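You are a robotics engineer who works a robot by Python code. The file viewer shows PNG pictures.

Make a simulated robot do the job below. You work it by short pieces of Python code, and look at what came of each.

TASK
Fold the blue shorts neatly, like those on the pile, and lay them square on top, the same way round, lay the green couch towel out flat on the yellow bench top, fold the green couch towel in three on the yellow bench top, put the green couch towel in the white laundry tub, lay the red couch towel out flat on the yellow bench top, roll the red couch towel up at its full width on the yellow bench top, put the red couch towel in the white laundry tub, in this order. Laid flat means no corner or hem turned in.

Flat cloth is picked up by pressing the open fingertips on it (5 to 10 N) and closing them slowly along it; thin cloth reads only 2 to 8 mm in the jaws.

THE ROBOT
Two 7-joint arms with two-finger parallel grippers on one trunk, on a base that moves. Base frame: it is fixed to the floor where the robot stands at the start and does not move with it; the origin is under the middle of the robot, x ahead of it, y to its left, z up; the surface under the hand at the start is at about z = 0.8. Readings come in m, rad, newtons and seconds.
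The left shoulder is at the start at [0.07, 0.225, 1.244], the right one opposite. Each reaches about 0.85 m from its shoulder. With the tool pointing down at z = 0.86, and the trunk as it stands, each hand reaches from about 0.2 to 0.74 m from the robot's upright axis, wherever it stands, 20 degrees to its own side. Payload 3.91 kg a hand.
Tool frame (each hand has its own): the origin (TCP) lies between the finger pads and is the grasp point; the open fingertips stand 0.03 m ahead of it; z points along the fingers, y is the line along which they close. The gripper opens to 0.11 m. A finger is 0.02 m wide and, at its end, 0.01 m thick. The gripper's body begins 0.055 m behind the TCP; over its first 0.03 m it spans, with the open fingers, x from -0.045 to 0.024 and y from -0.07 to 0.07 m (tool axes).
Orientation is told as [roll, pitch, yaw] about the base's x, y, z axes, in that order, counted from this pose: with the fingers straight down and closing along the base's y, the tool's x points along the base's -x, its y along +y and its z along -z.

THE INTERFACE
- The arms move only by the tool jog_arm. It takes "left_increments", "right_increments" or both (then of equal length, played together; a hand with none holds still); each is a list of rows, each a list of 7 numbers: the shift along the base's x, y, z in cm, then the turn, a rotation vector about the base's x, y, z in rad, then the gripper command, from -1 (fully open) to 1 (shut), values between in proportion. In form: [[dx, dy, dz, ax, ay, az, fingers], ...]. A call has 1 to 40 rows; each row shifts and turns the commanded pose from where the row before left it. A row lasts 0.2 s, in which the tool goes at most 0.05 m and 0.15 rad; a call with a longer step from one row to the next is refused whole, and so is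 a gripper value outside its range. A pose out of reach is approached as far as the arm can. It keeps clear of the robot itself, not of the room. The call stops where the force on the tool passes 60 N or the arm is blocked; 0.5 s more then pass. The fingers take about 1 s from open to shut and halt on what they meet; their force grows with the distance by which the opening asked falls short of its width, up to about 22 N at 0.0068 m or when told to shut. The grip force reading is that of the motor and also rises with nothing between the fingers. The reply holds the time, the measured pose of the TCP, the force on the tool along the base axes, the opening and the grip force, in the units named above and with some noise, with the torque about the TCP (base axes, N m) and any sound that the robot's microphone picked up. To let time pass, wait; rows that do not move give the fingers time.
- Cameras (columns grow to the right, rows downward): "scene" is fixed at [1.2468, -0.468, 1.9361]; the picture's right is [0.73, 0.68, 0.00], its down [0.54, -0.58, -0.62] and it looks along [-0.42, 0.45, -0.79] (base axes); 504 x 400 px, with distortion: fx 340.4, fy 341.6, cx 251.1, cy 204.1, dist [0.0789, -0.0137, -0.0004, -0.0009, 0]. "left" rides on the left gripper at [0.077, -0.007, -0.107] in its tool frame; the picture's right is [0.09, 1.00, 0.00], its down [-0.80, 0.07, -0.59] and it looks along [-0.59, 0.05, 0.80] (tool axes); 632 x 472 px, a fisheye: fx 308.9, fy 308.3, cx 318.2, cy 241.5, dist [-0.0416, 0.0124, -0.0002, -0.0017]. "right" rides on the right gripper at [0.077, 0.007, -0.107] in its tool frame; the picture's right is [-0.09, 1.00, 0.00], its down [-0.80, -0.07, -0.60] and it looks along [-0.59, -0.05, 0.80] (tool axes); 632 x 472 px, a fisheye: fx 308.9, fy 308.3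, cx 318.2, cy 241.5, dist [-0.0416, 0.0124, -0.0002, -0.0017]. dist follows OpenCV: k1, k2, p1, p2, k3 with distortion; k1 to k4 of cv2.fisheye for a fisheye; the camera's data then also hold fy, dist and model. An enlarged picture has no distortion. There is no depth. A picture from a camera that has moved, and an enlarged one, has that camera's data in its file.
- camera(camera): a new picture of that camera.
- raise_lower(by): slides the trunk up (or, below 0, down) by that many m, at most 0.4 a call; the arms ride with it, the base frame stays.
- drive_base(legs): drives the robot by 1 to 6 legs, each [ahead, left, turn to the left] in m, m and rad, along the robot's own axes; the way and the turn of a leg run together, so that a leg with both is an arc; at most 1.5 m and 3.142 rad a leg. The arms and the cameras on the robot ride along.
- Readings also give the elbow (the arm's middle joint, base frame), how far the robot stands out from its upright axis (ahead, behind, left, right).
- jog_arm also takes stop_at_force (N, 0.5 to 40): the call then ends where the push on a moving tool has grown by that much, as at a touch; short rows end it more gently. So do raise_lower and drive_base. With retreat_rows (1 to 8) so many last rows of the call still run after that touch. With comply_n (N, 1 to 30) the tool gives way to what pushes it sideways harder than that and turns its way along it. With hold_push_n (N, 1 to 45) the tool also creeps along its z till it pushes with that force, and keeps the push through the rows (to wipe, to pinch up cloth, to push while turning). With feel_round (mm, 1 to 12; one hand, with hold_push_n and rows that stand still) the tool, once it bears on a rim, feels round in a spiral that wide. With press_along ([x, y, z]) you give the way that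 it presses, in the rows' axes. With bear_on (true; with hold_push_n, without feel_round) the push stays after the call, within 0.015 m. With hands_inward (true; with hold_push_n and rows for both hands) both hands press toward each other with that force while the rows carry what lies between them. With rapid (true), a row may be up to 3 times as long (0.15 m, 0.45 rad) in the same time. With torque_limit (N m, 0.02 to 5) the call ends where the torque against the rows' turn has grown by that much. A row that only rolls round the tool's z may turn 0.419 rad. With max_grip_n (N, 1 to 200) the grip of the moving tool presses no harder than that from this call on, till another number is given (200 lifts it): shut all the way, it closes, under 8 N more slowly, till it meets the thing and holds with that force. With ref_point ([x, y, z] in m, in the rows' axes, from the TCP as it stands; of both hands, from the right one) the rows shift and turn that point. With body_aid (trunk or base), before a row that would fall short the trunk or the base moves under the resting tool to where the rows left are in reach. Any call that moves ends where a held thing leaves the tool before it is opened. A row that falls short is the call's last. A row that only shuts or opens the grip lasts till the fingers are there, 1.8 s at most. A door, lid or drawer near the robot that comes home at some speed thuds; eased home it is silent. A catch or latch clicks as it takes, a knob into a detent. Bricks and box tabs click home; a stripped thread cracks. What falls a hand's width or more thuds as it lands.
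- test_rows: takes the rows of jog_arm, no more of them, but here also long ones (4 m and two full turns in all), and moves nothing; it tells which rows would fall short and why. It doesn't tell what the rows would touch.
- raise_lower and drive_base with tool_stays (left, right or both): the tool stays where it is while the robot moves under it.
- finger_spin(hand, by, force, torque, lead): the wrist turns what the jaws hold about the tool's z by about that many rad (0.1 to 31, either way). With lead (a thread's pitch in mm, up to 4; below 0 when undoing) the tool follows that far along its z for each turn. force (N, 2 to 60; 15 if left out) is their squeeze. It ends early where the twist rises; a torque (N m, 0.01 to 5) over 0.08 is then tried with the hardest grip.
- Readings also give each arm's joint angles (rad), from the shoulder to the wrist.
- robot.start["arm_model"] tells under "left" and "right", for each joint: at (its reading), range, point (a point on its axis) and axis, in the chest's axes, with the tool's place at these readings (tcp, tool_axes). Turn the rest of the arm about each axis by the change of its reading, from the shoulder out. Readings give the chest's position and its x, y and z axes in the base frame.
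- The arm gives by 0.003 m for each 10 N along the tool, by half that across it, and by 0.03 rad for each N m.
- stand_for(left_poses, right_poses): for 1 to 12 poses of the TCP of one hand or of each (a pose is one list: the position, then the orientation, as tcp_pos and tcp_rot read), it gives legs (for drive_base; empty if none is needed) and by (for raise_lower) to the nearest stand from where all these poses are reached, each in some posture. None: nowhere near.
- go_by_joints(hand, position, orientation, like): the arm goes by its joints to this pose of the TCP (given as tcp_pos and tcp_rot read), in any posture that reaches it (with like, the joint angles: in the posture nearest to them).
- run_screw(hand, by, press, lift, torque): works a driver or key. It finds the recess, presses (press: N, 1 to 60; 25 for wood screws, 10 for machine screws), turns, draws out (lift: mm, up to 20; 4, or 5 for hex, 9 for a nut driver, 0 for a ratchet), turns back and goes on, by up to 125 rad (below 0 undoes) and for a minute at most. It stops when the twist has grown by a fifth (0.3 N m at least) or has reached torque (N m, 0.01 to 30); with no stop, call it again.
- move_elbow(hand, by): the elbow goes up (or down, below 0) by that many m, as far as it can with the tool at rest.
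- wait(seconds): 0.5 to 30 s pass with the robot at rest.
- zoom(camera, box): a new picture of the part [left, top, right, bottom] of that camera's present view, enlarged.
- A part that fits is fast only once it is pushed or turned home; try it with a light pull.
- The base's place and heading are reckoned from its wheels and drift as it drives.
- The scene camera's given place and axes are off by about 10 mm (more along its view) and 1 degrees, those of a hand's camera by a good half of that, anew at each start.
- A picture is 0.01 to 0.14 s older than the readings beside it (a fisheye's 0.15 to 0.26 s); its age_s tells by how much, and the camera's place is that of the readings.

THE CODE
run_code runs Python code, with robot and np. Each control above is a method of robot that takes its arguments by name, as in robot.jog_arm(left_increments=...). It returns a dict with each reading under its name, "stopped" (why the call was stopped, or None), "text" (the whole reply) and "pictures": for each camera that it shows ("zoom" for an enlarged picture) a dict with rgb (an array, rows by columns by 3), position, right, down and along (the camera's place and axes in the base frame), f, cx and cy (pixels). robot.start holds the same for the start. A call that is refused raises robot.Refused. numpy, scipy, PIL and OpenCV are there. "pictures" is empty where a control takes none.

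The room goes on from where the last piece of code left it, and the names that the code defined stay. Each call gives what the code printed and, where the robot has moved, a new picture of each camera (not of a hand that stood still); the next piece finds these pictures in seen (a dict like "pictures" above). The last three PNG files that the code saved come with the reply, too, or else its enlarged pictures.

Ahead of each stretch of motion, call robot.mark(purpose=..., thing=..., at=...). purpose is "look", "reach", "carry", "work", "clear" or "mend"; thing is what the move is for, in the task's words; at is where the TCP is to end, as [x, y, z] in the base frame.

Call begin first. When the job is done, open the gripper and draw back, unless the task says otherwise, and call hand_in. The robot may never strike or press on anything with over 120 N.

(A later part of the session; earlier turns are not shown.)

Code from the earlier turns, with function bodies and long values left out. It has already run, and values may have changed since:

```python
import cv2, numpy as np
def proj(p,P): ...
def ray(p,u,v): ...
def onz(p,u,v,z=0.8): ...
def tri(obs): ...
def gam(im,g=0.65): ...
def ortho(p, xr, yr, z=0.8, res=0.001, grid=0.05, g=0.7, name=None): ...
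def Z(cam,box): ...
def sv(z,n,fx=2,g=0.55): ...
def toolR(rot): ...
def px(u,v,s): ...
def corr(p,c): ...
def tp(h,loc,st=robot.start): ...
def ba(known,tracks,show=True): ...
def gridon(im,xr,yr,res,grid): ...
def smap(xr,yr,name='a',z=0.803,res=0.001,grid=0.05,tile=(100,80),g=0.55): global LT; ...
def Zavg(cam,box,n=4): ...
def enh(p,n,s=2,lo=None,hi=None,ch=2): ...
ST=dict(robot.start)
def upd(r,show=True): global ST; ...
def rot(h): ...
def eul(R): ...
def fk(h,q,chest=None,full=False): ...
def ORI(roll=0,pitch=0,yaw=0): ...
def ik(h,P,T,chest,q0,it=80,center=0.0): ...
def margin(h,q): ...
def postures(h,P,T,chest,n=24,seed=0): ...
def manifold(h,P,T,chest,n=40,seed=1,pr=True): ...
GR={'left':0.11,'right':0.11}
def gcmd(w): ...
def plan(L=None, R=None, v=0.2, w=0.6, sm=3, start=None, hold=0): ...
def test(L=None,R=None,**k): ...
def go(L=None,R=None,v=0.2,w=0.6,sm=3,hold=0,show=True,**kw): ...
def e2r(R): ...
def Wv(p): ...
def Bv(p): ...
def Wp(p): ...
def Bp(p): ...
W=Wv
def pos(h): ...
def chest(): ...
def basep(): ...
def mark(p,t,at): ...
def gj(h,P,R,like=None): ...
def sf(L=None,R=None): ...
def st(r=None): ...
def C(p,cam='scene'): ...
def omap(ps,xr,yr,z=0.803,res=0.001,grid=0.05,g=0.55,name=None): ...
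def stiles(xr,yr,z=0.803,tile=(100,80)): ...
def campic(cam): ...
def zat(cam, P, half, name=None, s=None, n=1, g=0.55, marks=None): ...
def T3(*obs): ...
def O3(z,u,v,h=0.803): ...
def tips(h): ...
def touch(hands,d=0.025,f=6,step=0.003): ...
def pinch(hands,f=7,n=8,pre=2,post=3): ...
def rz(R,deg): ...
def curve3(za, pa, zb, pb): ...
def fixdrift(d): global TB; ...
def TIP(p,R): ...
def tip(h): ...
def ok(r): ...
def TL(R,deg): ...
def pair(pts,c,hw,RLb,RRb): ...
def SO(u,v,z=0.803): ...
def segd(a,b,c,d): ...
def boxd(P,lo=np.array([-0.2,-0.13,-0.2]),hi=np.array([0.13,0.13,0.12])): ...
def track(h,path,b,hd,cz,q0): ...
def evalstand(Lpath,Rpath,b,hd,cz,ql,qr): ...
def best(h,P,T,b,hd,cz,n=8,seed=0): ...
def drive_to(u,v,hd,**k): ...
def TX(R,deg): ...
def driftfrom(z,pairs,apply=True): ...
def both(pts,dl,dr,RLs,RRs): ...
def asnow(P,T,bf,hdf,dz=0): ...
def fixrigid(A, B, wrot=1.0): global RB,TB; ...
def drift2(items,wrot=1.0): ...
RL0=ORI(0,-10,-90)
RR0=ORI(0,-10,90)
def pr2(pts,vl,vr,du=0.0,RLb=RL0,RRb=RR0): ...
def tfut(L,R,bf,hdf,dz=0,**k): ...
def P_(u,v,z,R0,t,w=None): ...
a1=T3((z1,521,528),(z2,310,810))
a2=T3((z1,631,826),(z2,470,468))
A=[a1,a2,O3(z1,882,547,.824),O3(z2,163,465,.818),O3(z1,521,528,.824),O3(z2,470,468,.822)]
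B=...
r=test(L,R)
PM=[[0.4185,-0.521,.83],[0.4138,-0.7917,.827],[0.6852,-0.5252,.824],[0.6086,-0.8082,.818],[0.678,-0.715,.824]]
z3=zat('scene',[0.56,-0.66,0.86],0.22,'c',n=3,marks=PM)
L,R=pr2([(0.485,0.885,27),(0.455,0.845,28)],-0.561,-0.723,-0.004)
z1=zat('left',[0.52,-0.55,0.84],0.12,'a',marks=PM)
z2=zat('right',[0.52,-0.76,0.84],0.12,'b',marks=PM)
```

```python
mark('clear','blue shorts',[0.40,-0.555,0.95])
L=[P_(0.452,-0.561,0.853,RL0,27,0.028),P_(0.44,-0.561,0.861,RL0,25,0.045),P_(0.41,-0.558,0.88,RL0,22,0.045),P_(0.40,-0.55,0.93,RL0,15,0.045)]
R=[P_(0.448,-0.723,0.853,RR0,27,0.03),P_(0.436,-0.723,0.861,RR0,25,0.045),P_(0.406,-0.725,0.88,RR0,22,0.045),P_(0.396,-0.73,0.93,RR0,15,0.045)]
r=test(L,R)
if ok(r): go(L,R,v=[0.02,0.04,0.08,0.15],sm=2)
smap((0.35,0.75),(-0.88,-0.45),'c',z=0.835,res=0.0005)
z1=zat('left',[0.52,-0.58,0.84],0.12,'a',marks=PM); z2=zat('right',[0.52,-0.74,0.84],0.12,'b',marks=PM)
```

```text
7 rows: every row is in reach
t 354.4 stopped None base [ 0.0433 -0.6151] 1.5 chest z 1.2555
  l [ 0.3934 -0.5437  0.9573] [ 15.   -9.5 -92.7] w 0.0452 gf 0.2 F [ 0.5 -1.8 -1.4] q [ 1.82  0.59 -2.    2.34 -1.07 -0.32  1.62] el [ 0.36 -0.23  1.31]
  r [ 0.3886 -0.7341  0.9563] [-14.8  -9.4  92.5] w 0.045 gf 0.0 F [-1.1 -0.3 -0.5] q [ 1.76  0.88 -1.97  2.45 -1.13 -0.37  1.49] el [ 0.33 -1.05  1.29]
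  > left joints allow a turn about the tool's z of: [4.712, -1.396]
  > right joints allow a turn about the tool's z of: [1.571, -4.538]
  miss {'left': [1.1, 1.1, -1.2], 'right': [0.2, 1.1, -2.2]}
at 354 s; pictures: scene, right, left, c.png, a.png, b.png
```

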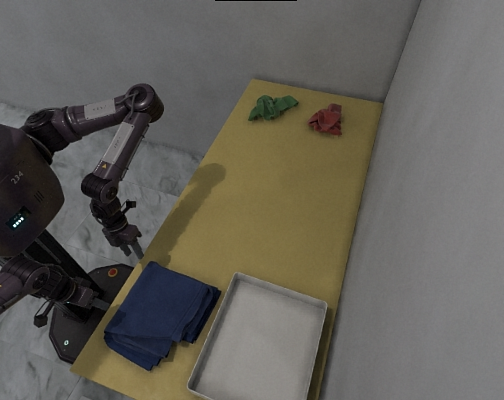

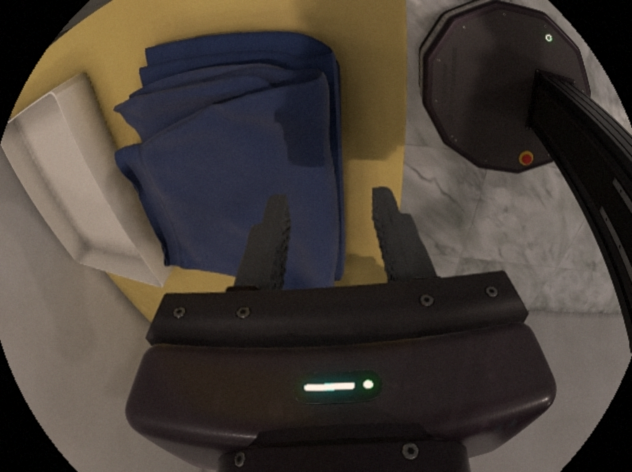

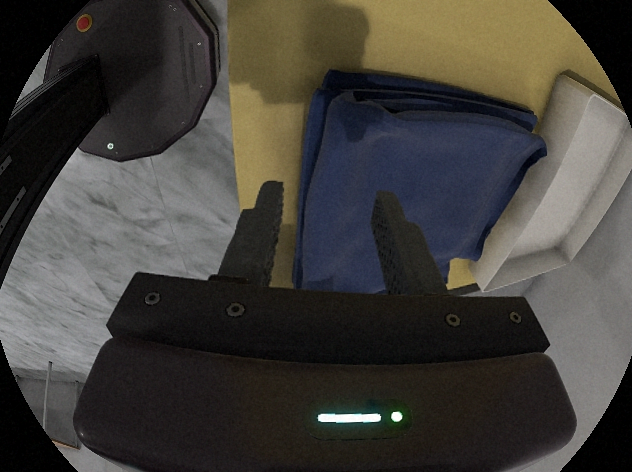

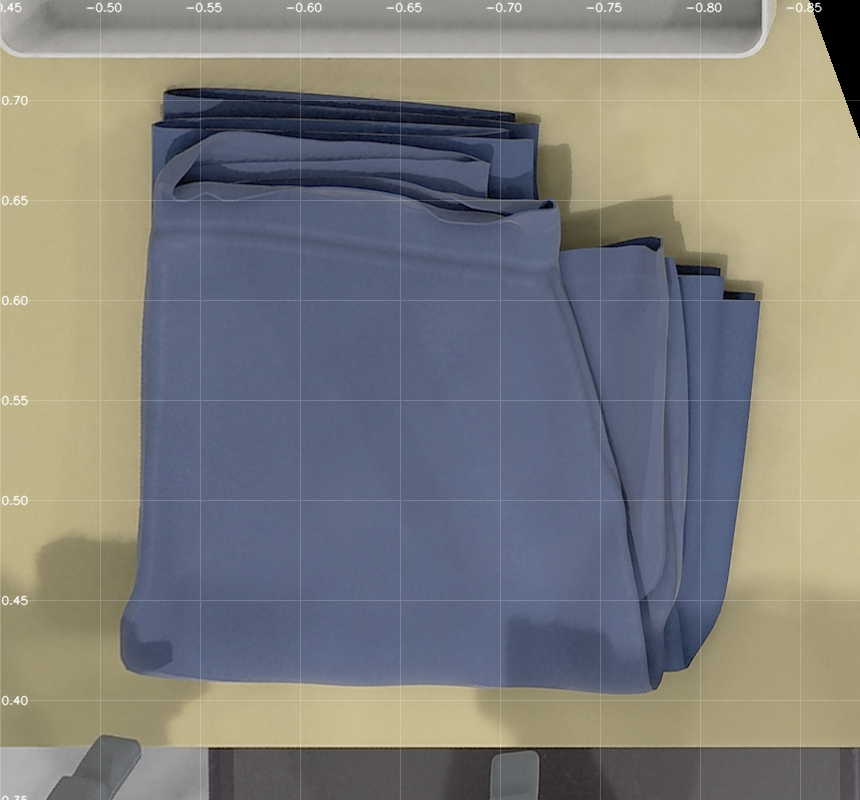

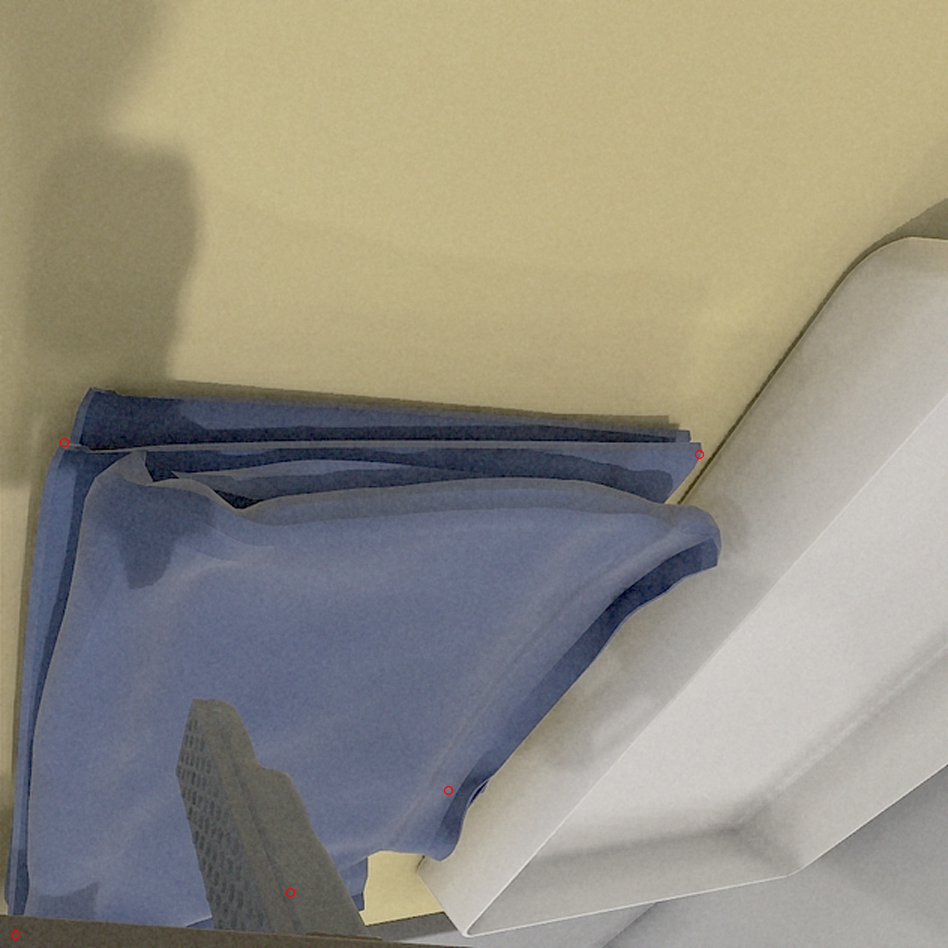

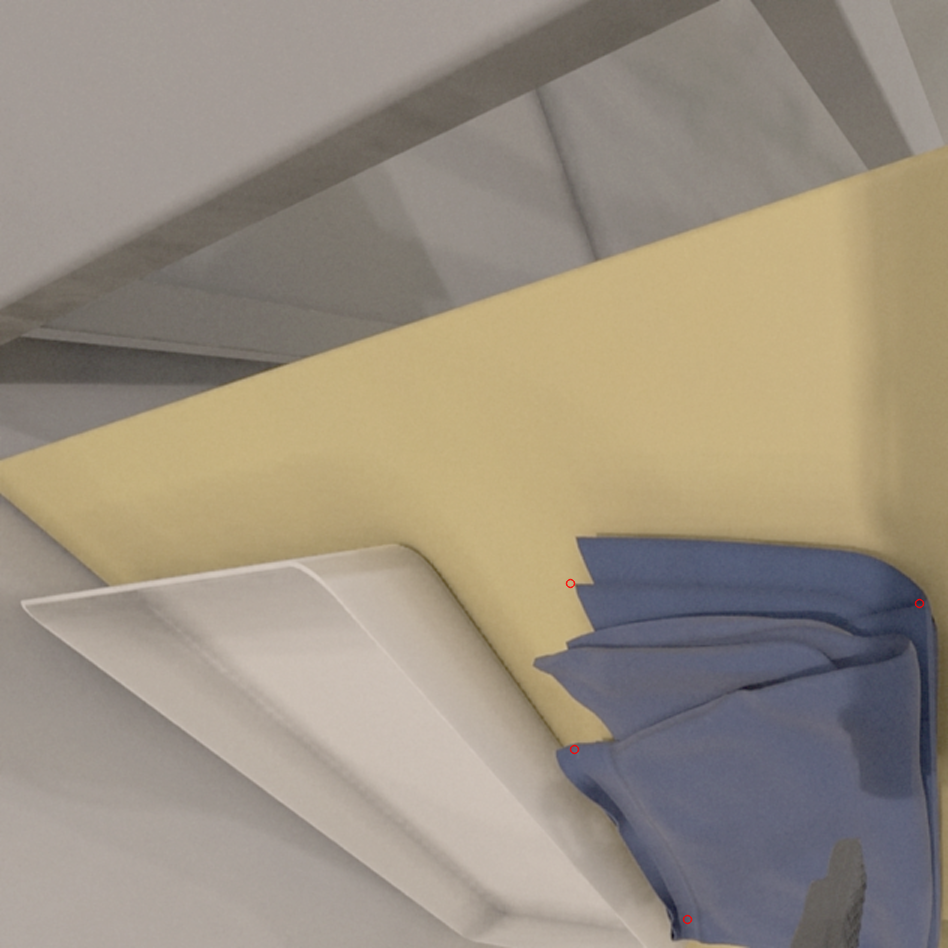

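```python
z3=zat('scene',[0.65,-0.63,0.85],0.12,'c',n=4)
z1=zat('left',[0.63,-0.60,0.85],0.08,'a',n=2); z2=zat('right',[0.63,-0.68,0.85],0.09,'b',n=2)
```

```text
at 354 s; pictures: c.png, a.png, b.png
```

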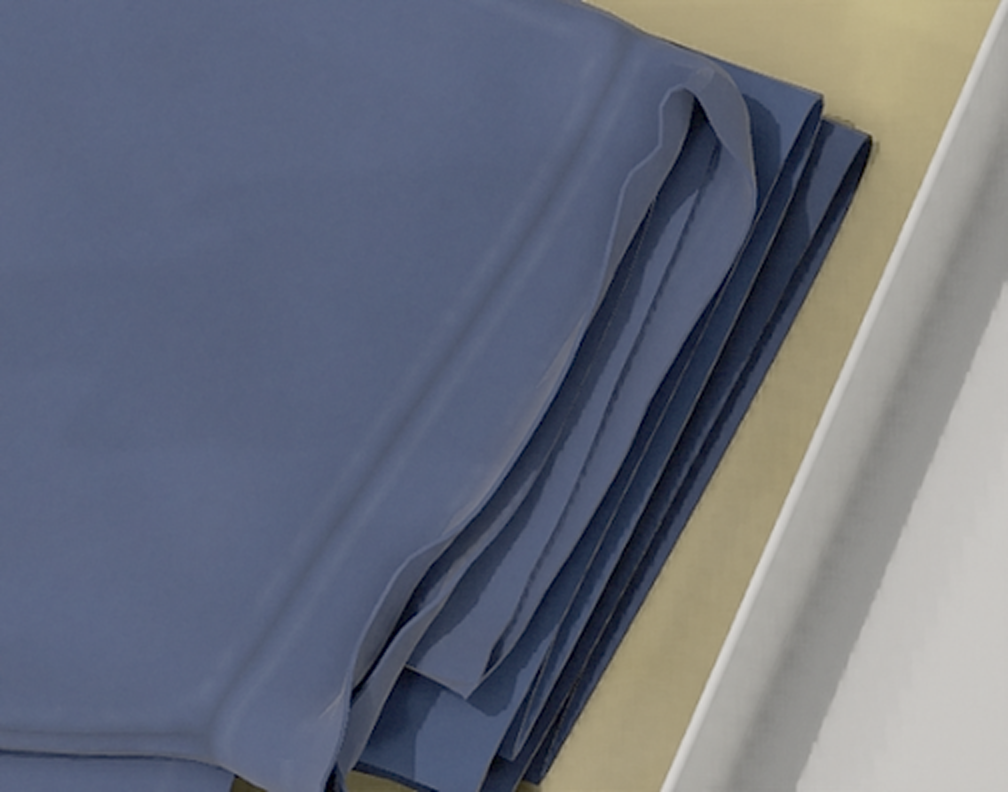

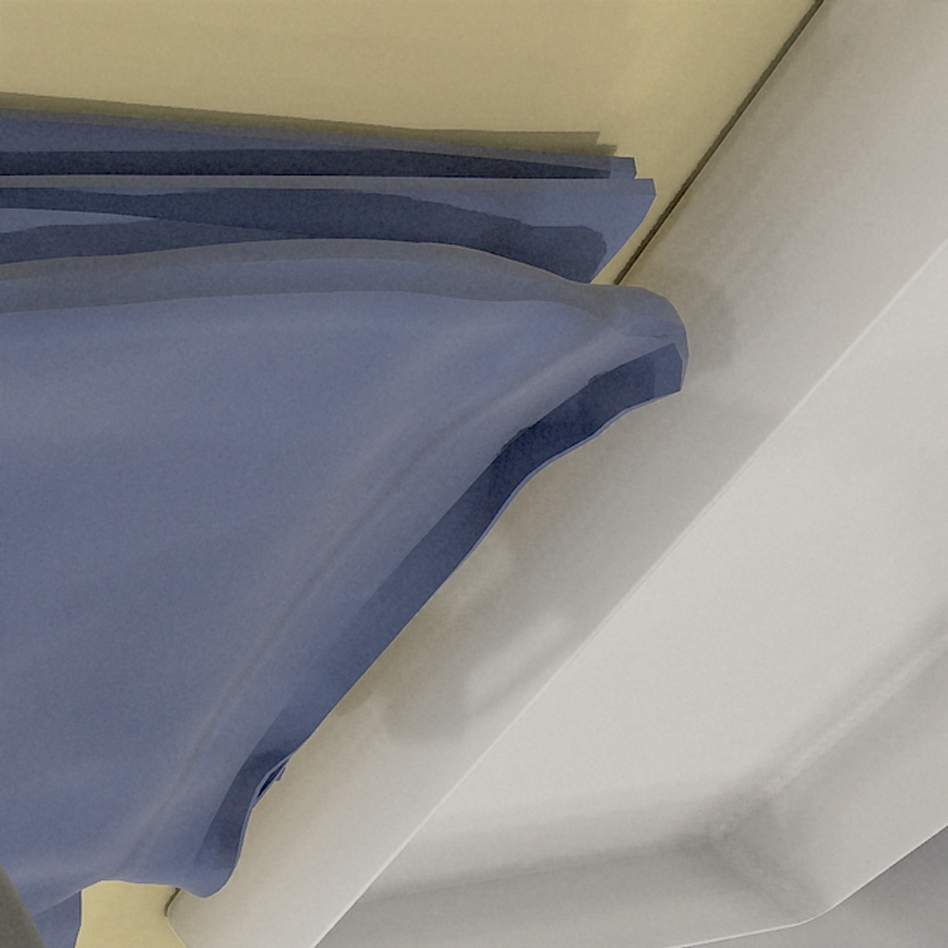

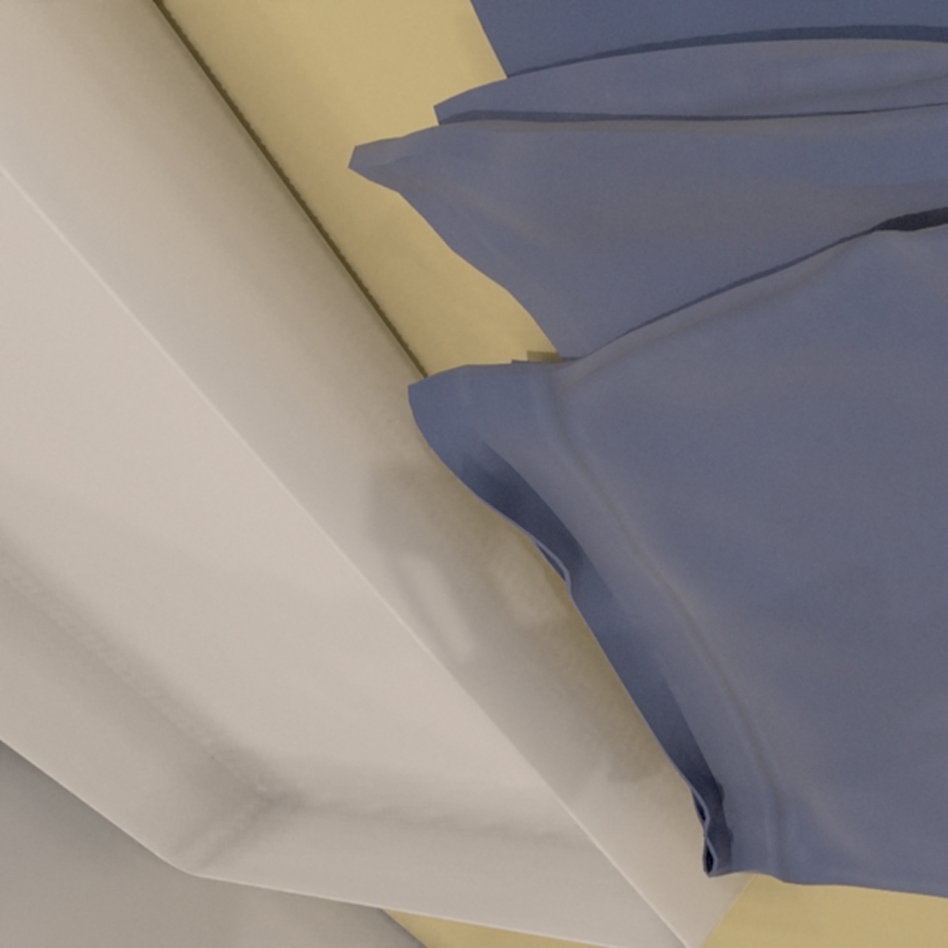

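```python
T3((z1,680,391),(z3,668,95),(z2,710,875))
T3((z1,528,476),(z3,627,182))
T3((z2,568,580),(z3,410,558))
T3((z2,410,385),(z3,335,785))
zA=zat('left',[0.52,-0.58,0.84],0.12,None); zB=zat('right',[0.52,-0.74,0.84],0.12,None); zC=zat('scene',[0.54,-0.66,0.85],0.2,'c',n=3)
```

```text
[ 0.66   -0.5492  0.8695] miss mm [3.3 2.1 2.8]
[ 0.657  -0.574   0.8601] miss mm [1.5 1.5]
[ 0.6458 -0.6722  0.8536] miss mm [1.8 1.8]
[ 0.6537 -0.7279  0.8528] miss mm [1. 1.]
at 354 s; pictures: c.png
```

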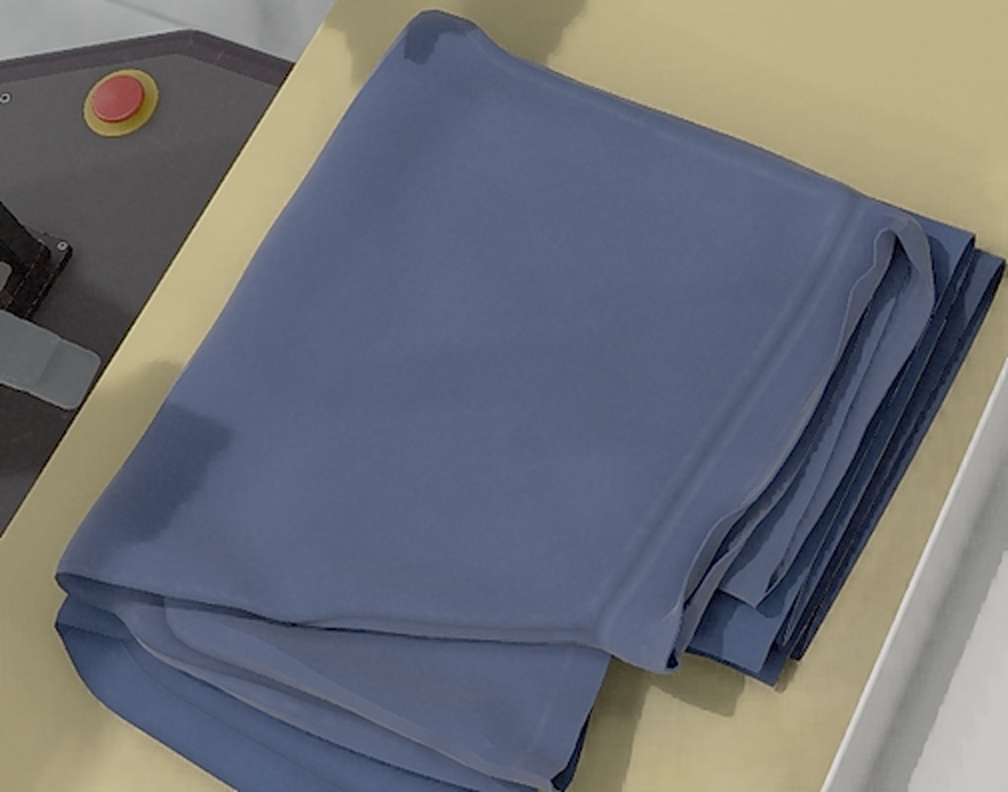

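```python
mark('work','blue shorts',[0.665,-0.555,0.866])
L=[P_(0.56,-0.553,0.895,RL0,8,0.012),P_(0.632,-0.556,0.860,RL0,2,0.006),P_(0.664,-0.556,0.848,RL0,0,0.006)]
R=[P_(0.55,-0.70,0.895,RR0,8,0.012),P_(0.622,-0.685,0.856,RR0,2,0.006),P_(0.654,-0.683,0.846,RR0,0,0.006)]
r=test(L,R)
if ok(r):
    go(L,R,v=[0.2,0.12,0.05],sm=2)
    k={h+'_increments':[[*(W([0.002,0,-0.003])*100),0,0,0,gcmd(GR[h])]]*5 for h in('left','right')}
    k={a:[[float(x) for x in r_] for r_ in b] for a,b in k.items()}
    upd(robot.jog_arm(**k,stop_at_force=6)); print(tip('left'),tip('right'))
    z1=zat('left',tip('left'),0.08,'a'); z2=zat('right',tip('right'),0.08,'b'); zC=zat('scene',[0.58,-0.66,0.85],0.2,'c',n=2)
```

```text
10 rows: every row is in reach
t 358.5 stopped None base [ 0.0433 -0.6151] 1.5 chest z 1.2587
  l [ 0.6634 -0.5504  0.8773] [  0.2 -10.1 -89.7] w 0.006 gf 0.1 F [-0.8 -0.9 -0.5] q [ 1.55  0.06 -2.12  0.82 -0.99  0.46  0.87] el [ 0.41 -0.38  1.24]
  r [ 0.654  -0.6884  0.8754] [ -0. -10.  90.] w 0.0055 gf 0.0 F [-1.  -0.   0.2] q [ 1.54  0.23 -2.    0.98 -1.04  0.32  0.86] el [ 0.42 -0.88  1.24]
  > left joints allow a turn about the tool's z of: [4.189, -2.618]
  > right joints allow a turn about the tool's z of: [2.443, -4.189]
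  miss {'left': [-0.6, 0.4, -0.2], 'right': [0.0, -0.1, -0.1]}
t 360.0 stopped stopped in row 5 (right hand): the force on the tool changed by as much as was asked; the commanded pose now lies on the row's line, as far along as the tool got base [ 0.0433 -0.6152] 1.5 chest z 1.2587
  l [ 0.6691 -0.5509  0.8695] [  0.1 -10.1 -89.7] w 0.0062 gf 0.0 F [-0.3  0.6  1.3] q [ 1.52  0.02 -2.14  0.73 -0.98  0.5   0.85] el [ 0.41 -0.39  1.23]
  r [ 0.6596 -0.6885  0.869 ] [ -0.  -10.   90.1] w 0.0057 gf 0.0 F [-2.6 -1.7  3.2] q [ 1.52  0.2  -2.01  0.91 -1.04  0.35  0.83] el [ 0.42 -0.87  1.23]
  > left joints allow a turn about the tool's z of: [4.189, -2.793]
  > right joints allow a turn about the tool's z of: [2.618, -4.189]
  > stopped in row 5 (right hand): the force on the tool changed by as much as was asked; the commanded pose now lies on the row's line, as far along as the tool got
[ 0.6692 -0.5562  0.84  ] [ 0.6596 -0.6833  0.8395]
at 360 s; pictures: scene, right, left, a.png, b.png, c.png
```

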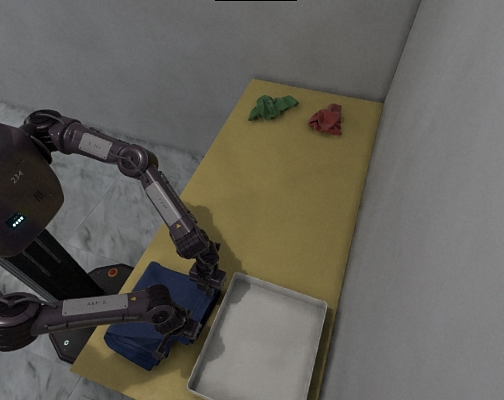

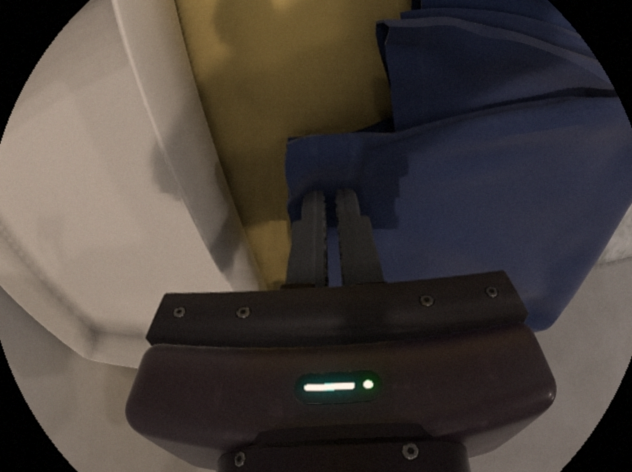

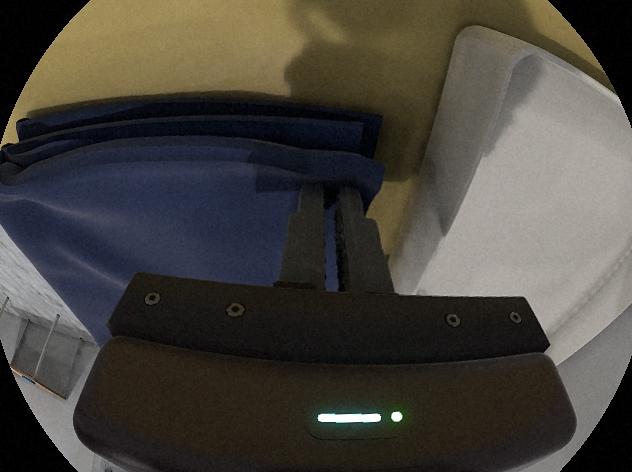

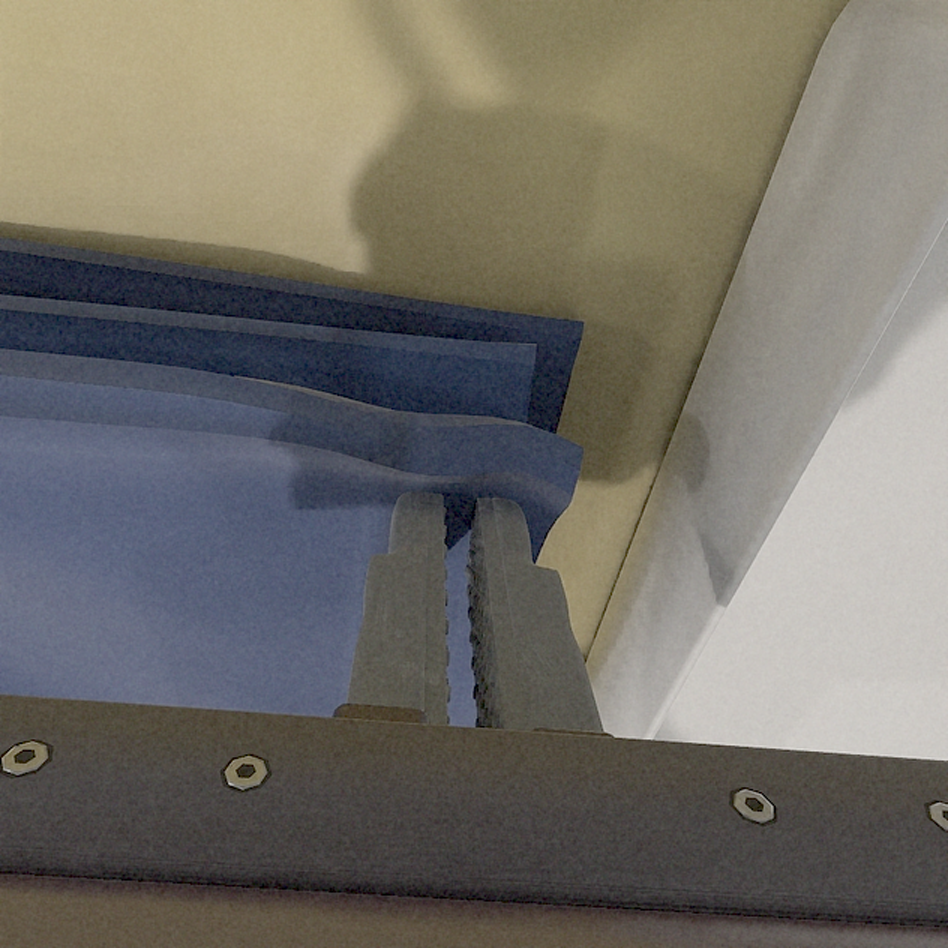

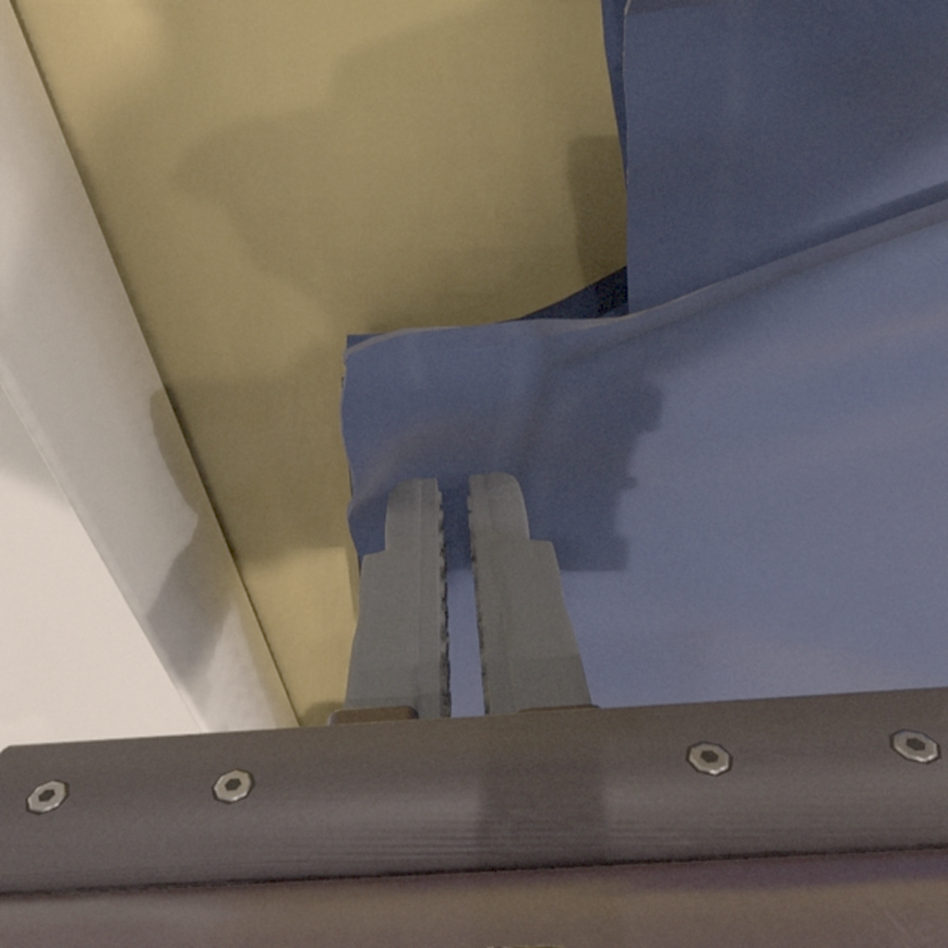

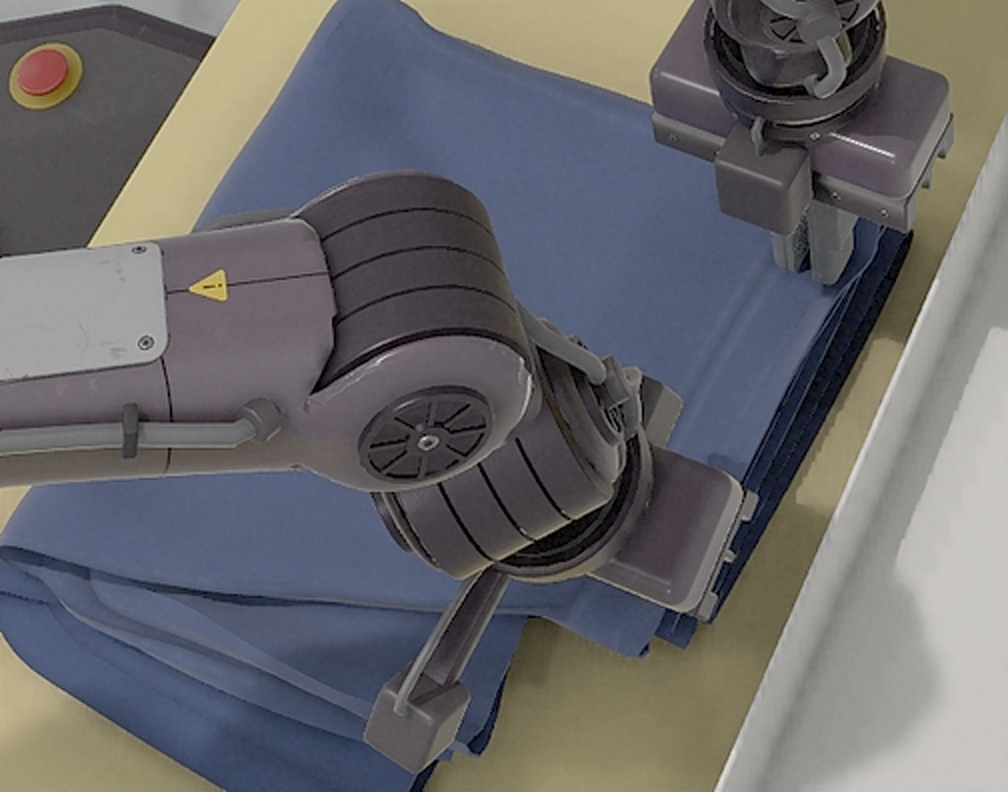

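```python
mark('clear','blue shorts',[0.52,-0.45,1.03])
L=[P_(0.669,-0.556,0.875,RL0,2,0.006),P_(0.62,-0.52,0.95,RL0,6,0.03),P_(0.52,-0.45,1.0,RL0,8,0.045)]
R=[P_(0.66,-0.684,0.875,RR0,2,0.006),P_(0.61,-0.71,0.95,RR0,6,0.03),P_(0.47,-0.78,1.0,RR0,8,0.045)]
go(L,R,v=[0.1,0.2,0.22])
smap((0.35,0.75),(-0.88,-0.45),'a',z=0.84,res=0.0005)
zg=zat('scene',[0.56,0.5,0.83],0.17,'b',n=6,g=0.5); zr=zat('scene',[0.85,0.52,0.83],0.15,'c',n=6,g=0.5)
```

```text
t 363.1 stopped None base [ 0.0433 -0.6151] 1.5 chest z 1.2585
  l [ 0.5152 -0.4439  1.0284] [  7.9  -9.9 -91.3] w 0.0439 gf 0.1 F [ 0.3 -0.5 -1. ] q [ 1.95  0.85 -1.94  1.97 -1.18  0.16  1.09] el [ 0.3  -0.17  1.33]
  r [ 0.4655 -0.7852  1.0276] [-8.  -9.9 91.2] w 0.0455 gf 0.1 F [-1.8  1.   0.8] q [ 1.88  1.04 -1.82  2.21 -1.28  0.07  1.2 ] el [ 0.29 -1.08  1.31]
  > left joints allow a turn about the tool's z of: [4.189, -1.92]
  > right joints allow a turn about the tool's z of: [1.745, -4.189]
  miss {'left': [-0.6, 0.9, -0.9], 'right': [-0.4, -0.0, -1.7]}
at 363 s; pictures: scene, right, left, a.png, b.png, c.png
```

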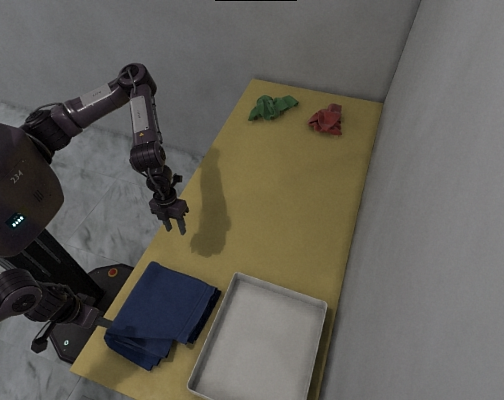

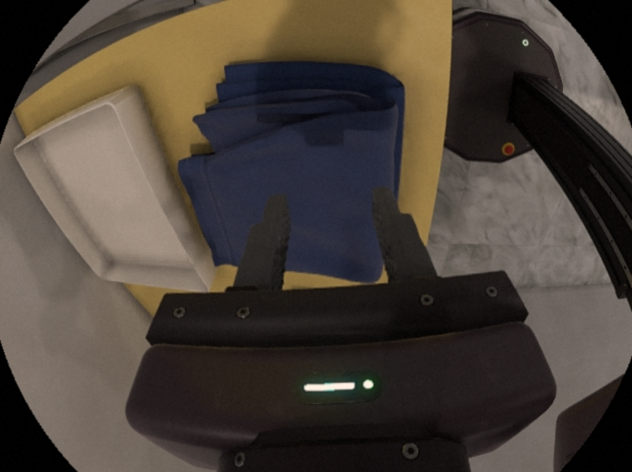

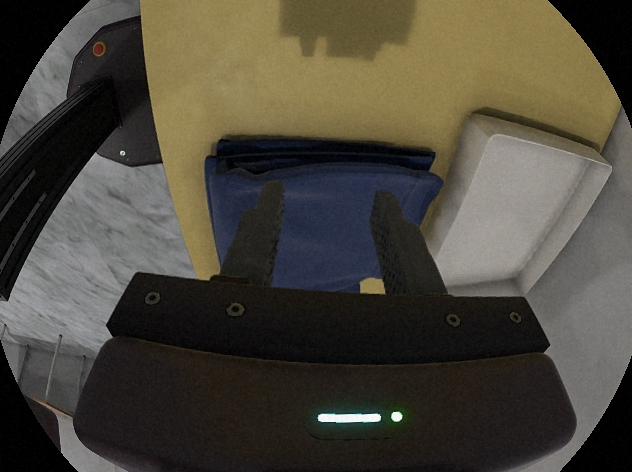

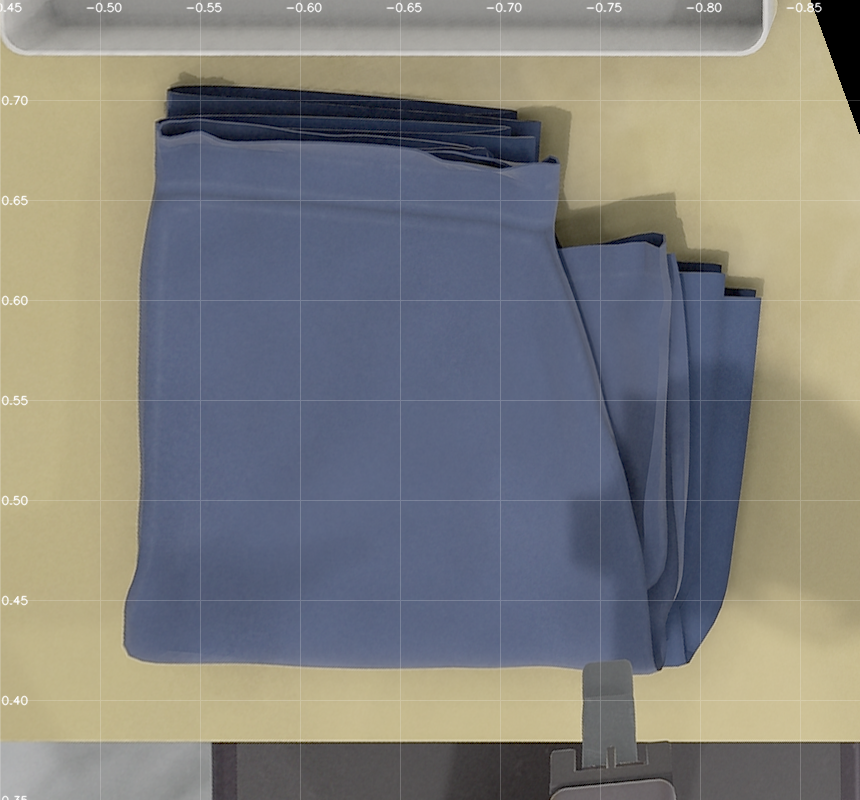

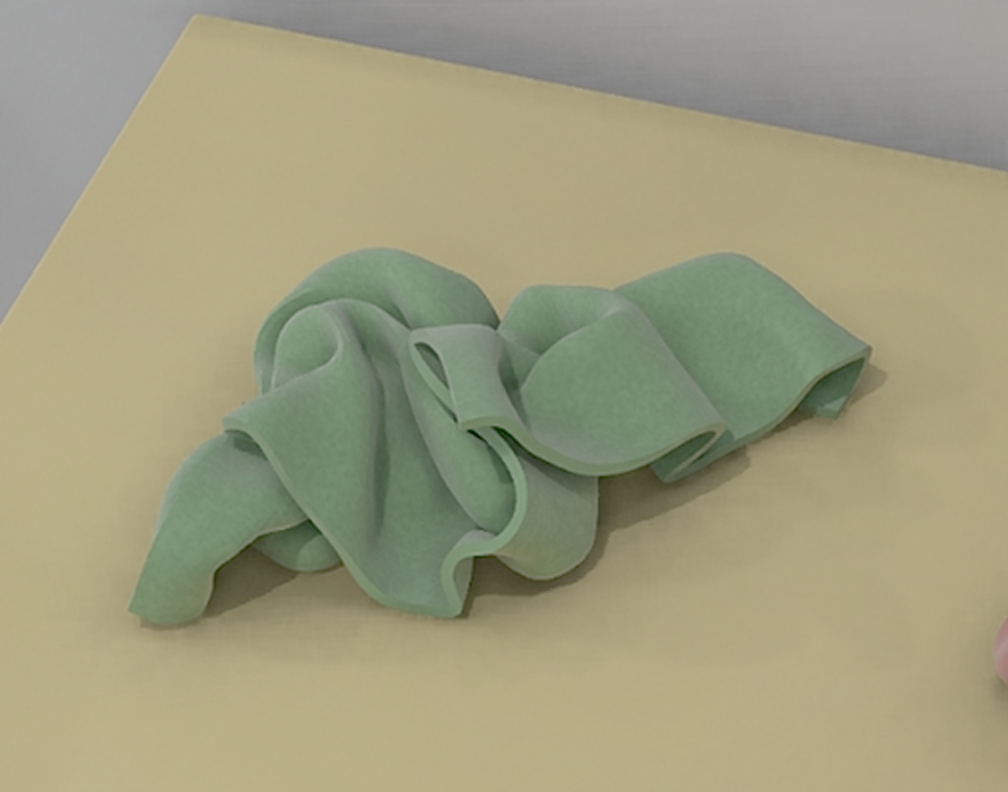

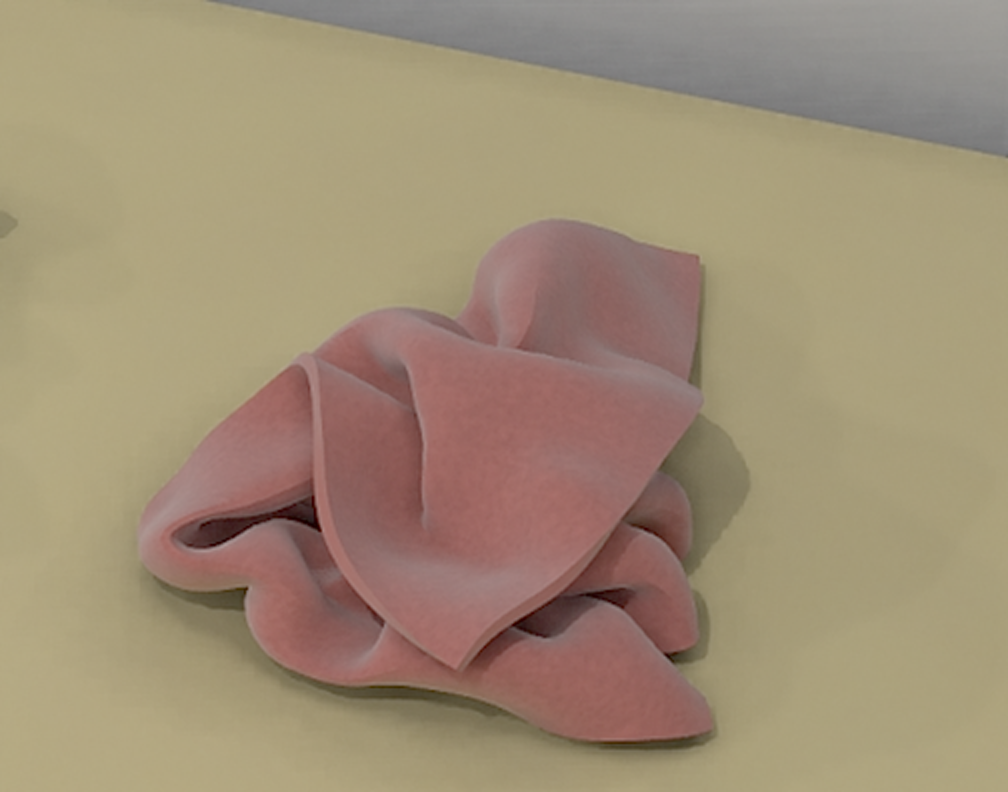

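```python
mark('reach','green couch towel',[0.58,0.28,1.03])
drive_to(0.12,0.10,0.0)
z3=zat('scene',[0.57,0.1,0.98],0.25,'c',n=3,marks=tips('left')+tips('right'))
z1=zat('left',[0.56,0.5,0.83],0.17,'a',n=2); z2=zat('right',[0.56,0.5,0.83],0.2,'b',n=2)
print(ST['text'][:1500])
```

```text
t 367.7 stopped None base [0.1293 0.1123] 0.0 chest z 1.2585
  l [0.6003 0.2743 1.0284] [  7.9 -10.  -92.8] w 0.0439 gf 0.0 F [-0.1  0.8 -0.5] q [ 1.95  0.85 -1.94  1.97 -1.18  0.16  1.09] el [0.4  0.55 1.33]
  r [ 0.5414 -0.0651  1.0279] [-8.  -9.9 89.6] w 0.0455 gf 0.0 F [-1.8  1.  -0.4] q [ 1.88  1.04 -1.82  2.21 -1.28  0.07  1.2 ] el [ 0.36 -0.36  1.31]
time_s: 367.7
left_tcp_pos: [0.4514, 0.4849, 1.0284]
left_tcp_rot: [0.138, -0.175, -1.211]
left_contact_force: [-0.4, 0.7, -0.5]
left_torque: [-0.22, 0.01, 0.09]
left_grip_width: 0.0439
left_finger_force: 0.0
left_joint angles: [1.953, 0.848, -1.943, 1.972, -1.176, 0.157, 1.093]
left_elbow: [0.153, 0.658, 1.331]
right_tcp_pos: [0.5322, 0.1501, 1.0279]
right_tcp_rot: [-0.14, -0.173, 1.972]
right_contact_force: [-2.0, 0.2, -0.4]
right_torque: [0.07, -0.31, -0.09]
right_grip_width: 0.0455
right_finger_force: 0.0
right_joint angles: [1.883, 1.037, -1.82, 2.21, -1.279, 0.072, 1.201]
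right_elbow: [0.483, -0.192, 1.306]
trunk travel left (down, up): [-0.754, 0.186]
robot x, y, heading: [0.0835, 0.1491, 0.409]
stands out: [0.52, 0.26, 0.51, 0.54]
chest position: [0.0849, 0.1511, 1.2585]
chest axes: [[0.9168, 0.3994, -0.0039], [-0.3994, 0.9168, -0.0004], [0.0035, 0.0019, 1.0]]
at 368 s; pictures: scene, right, left, c.png, a.png, b.png
```

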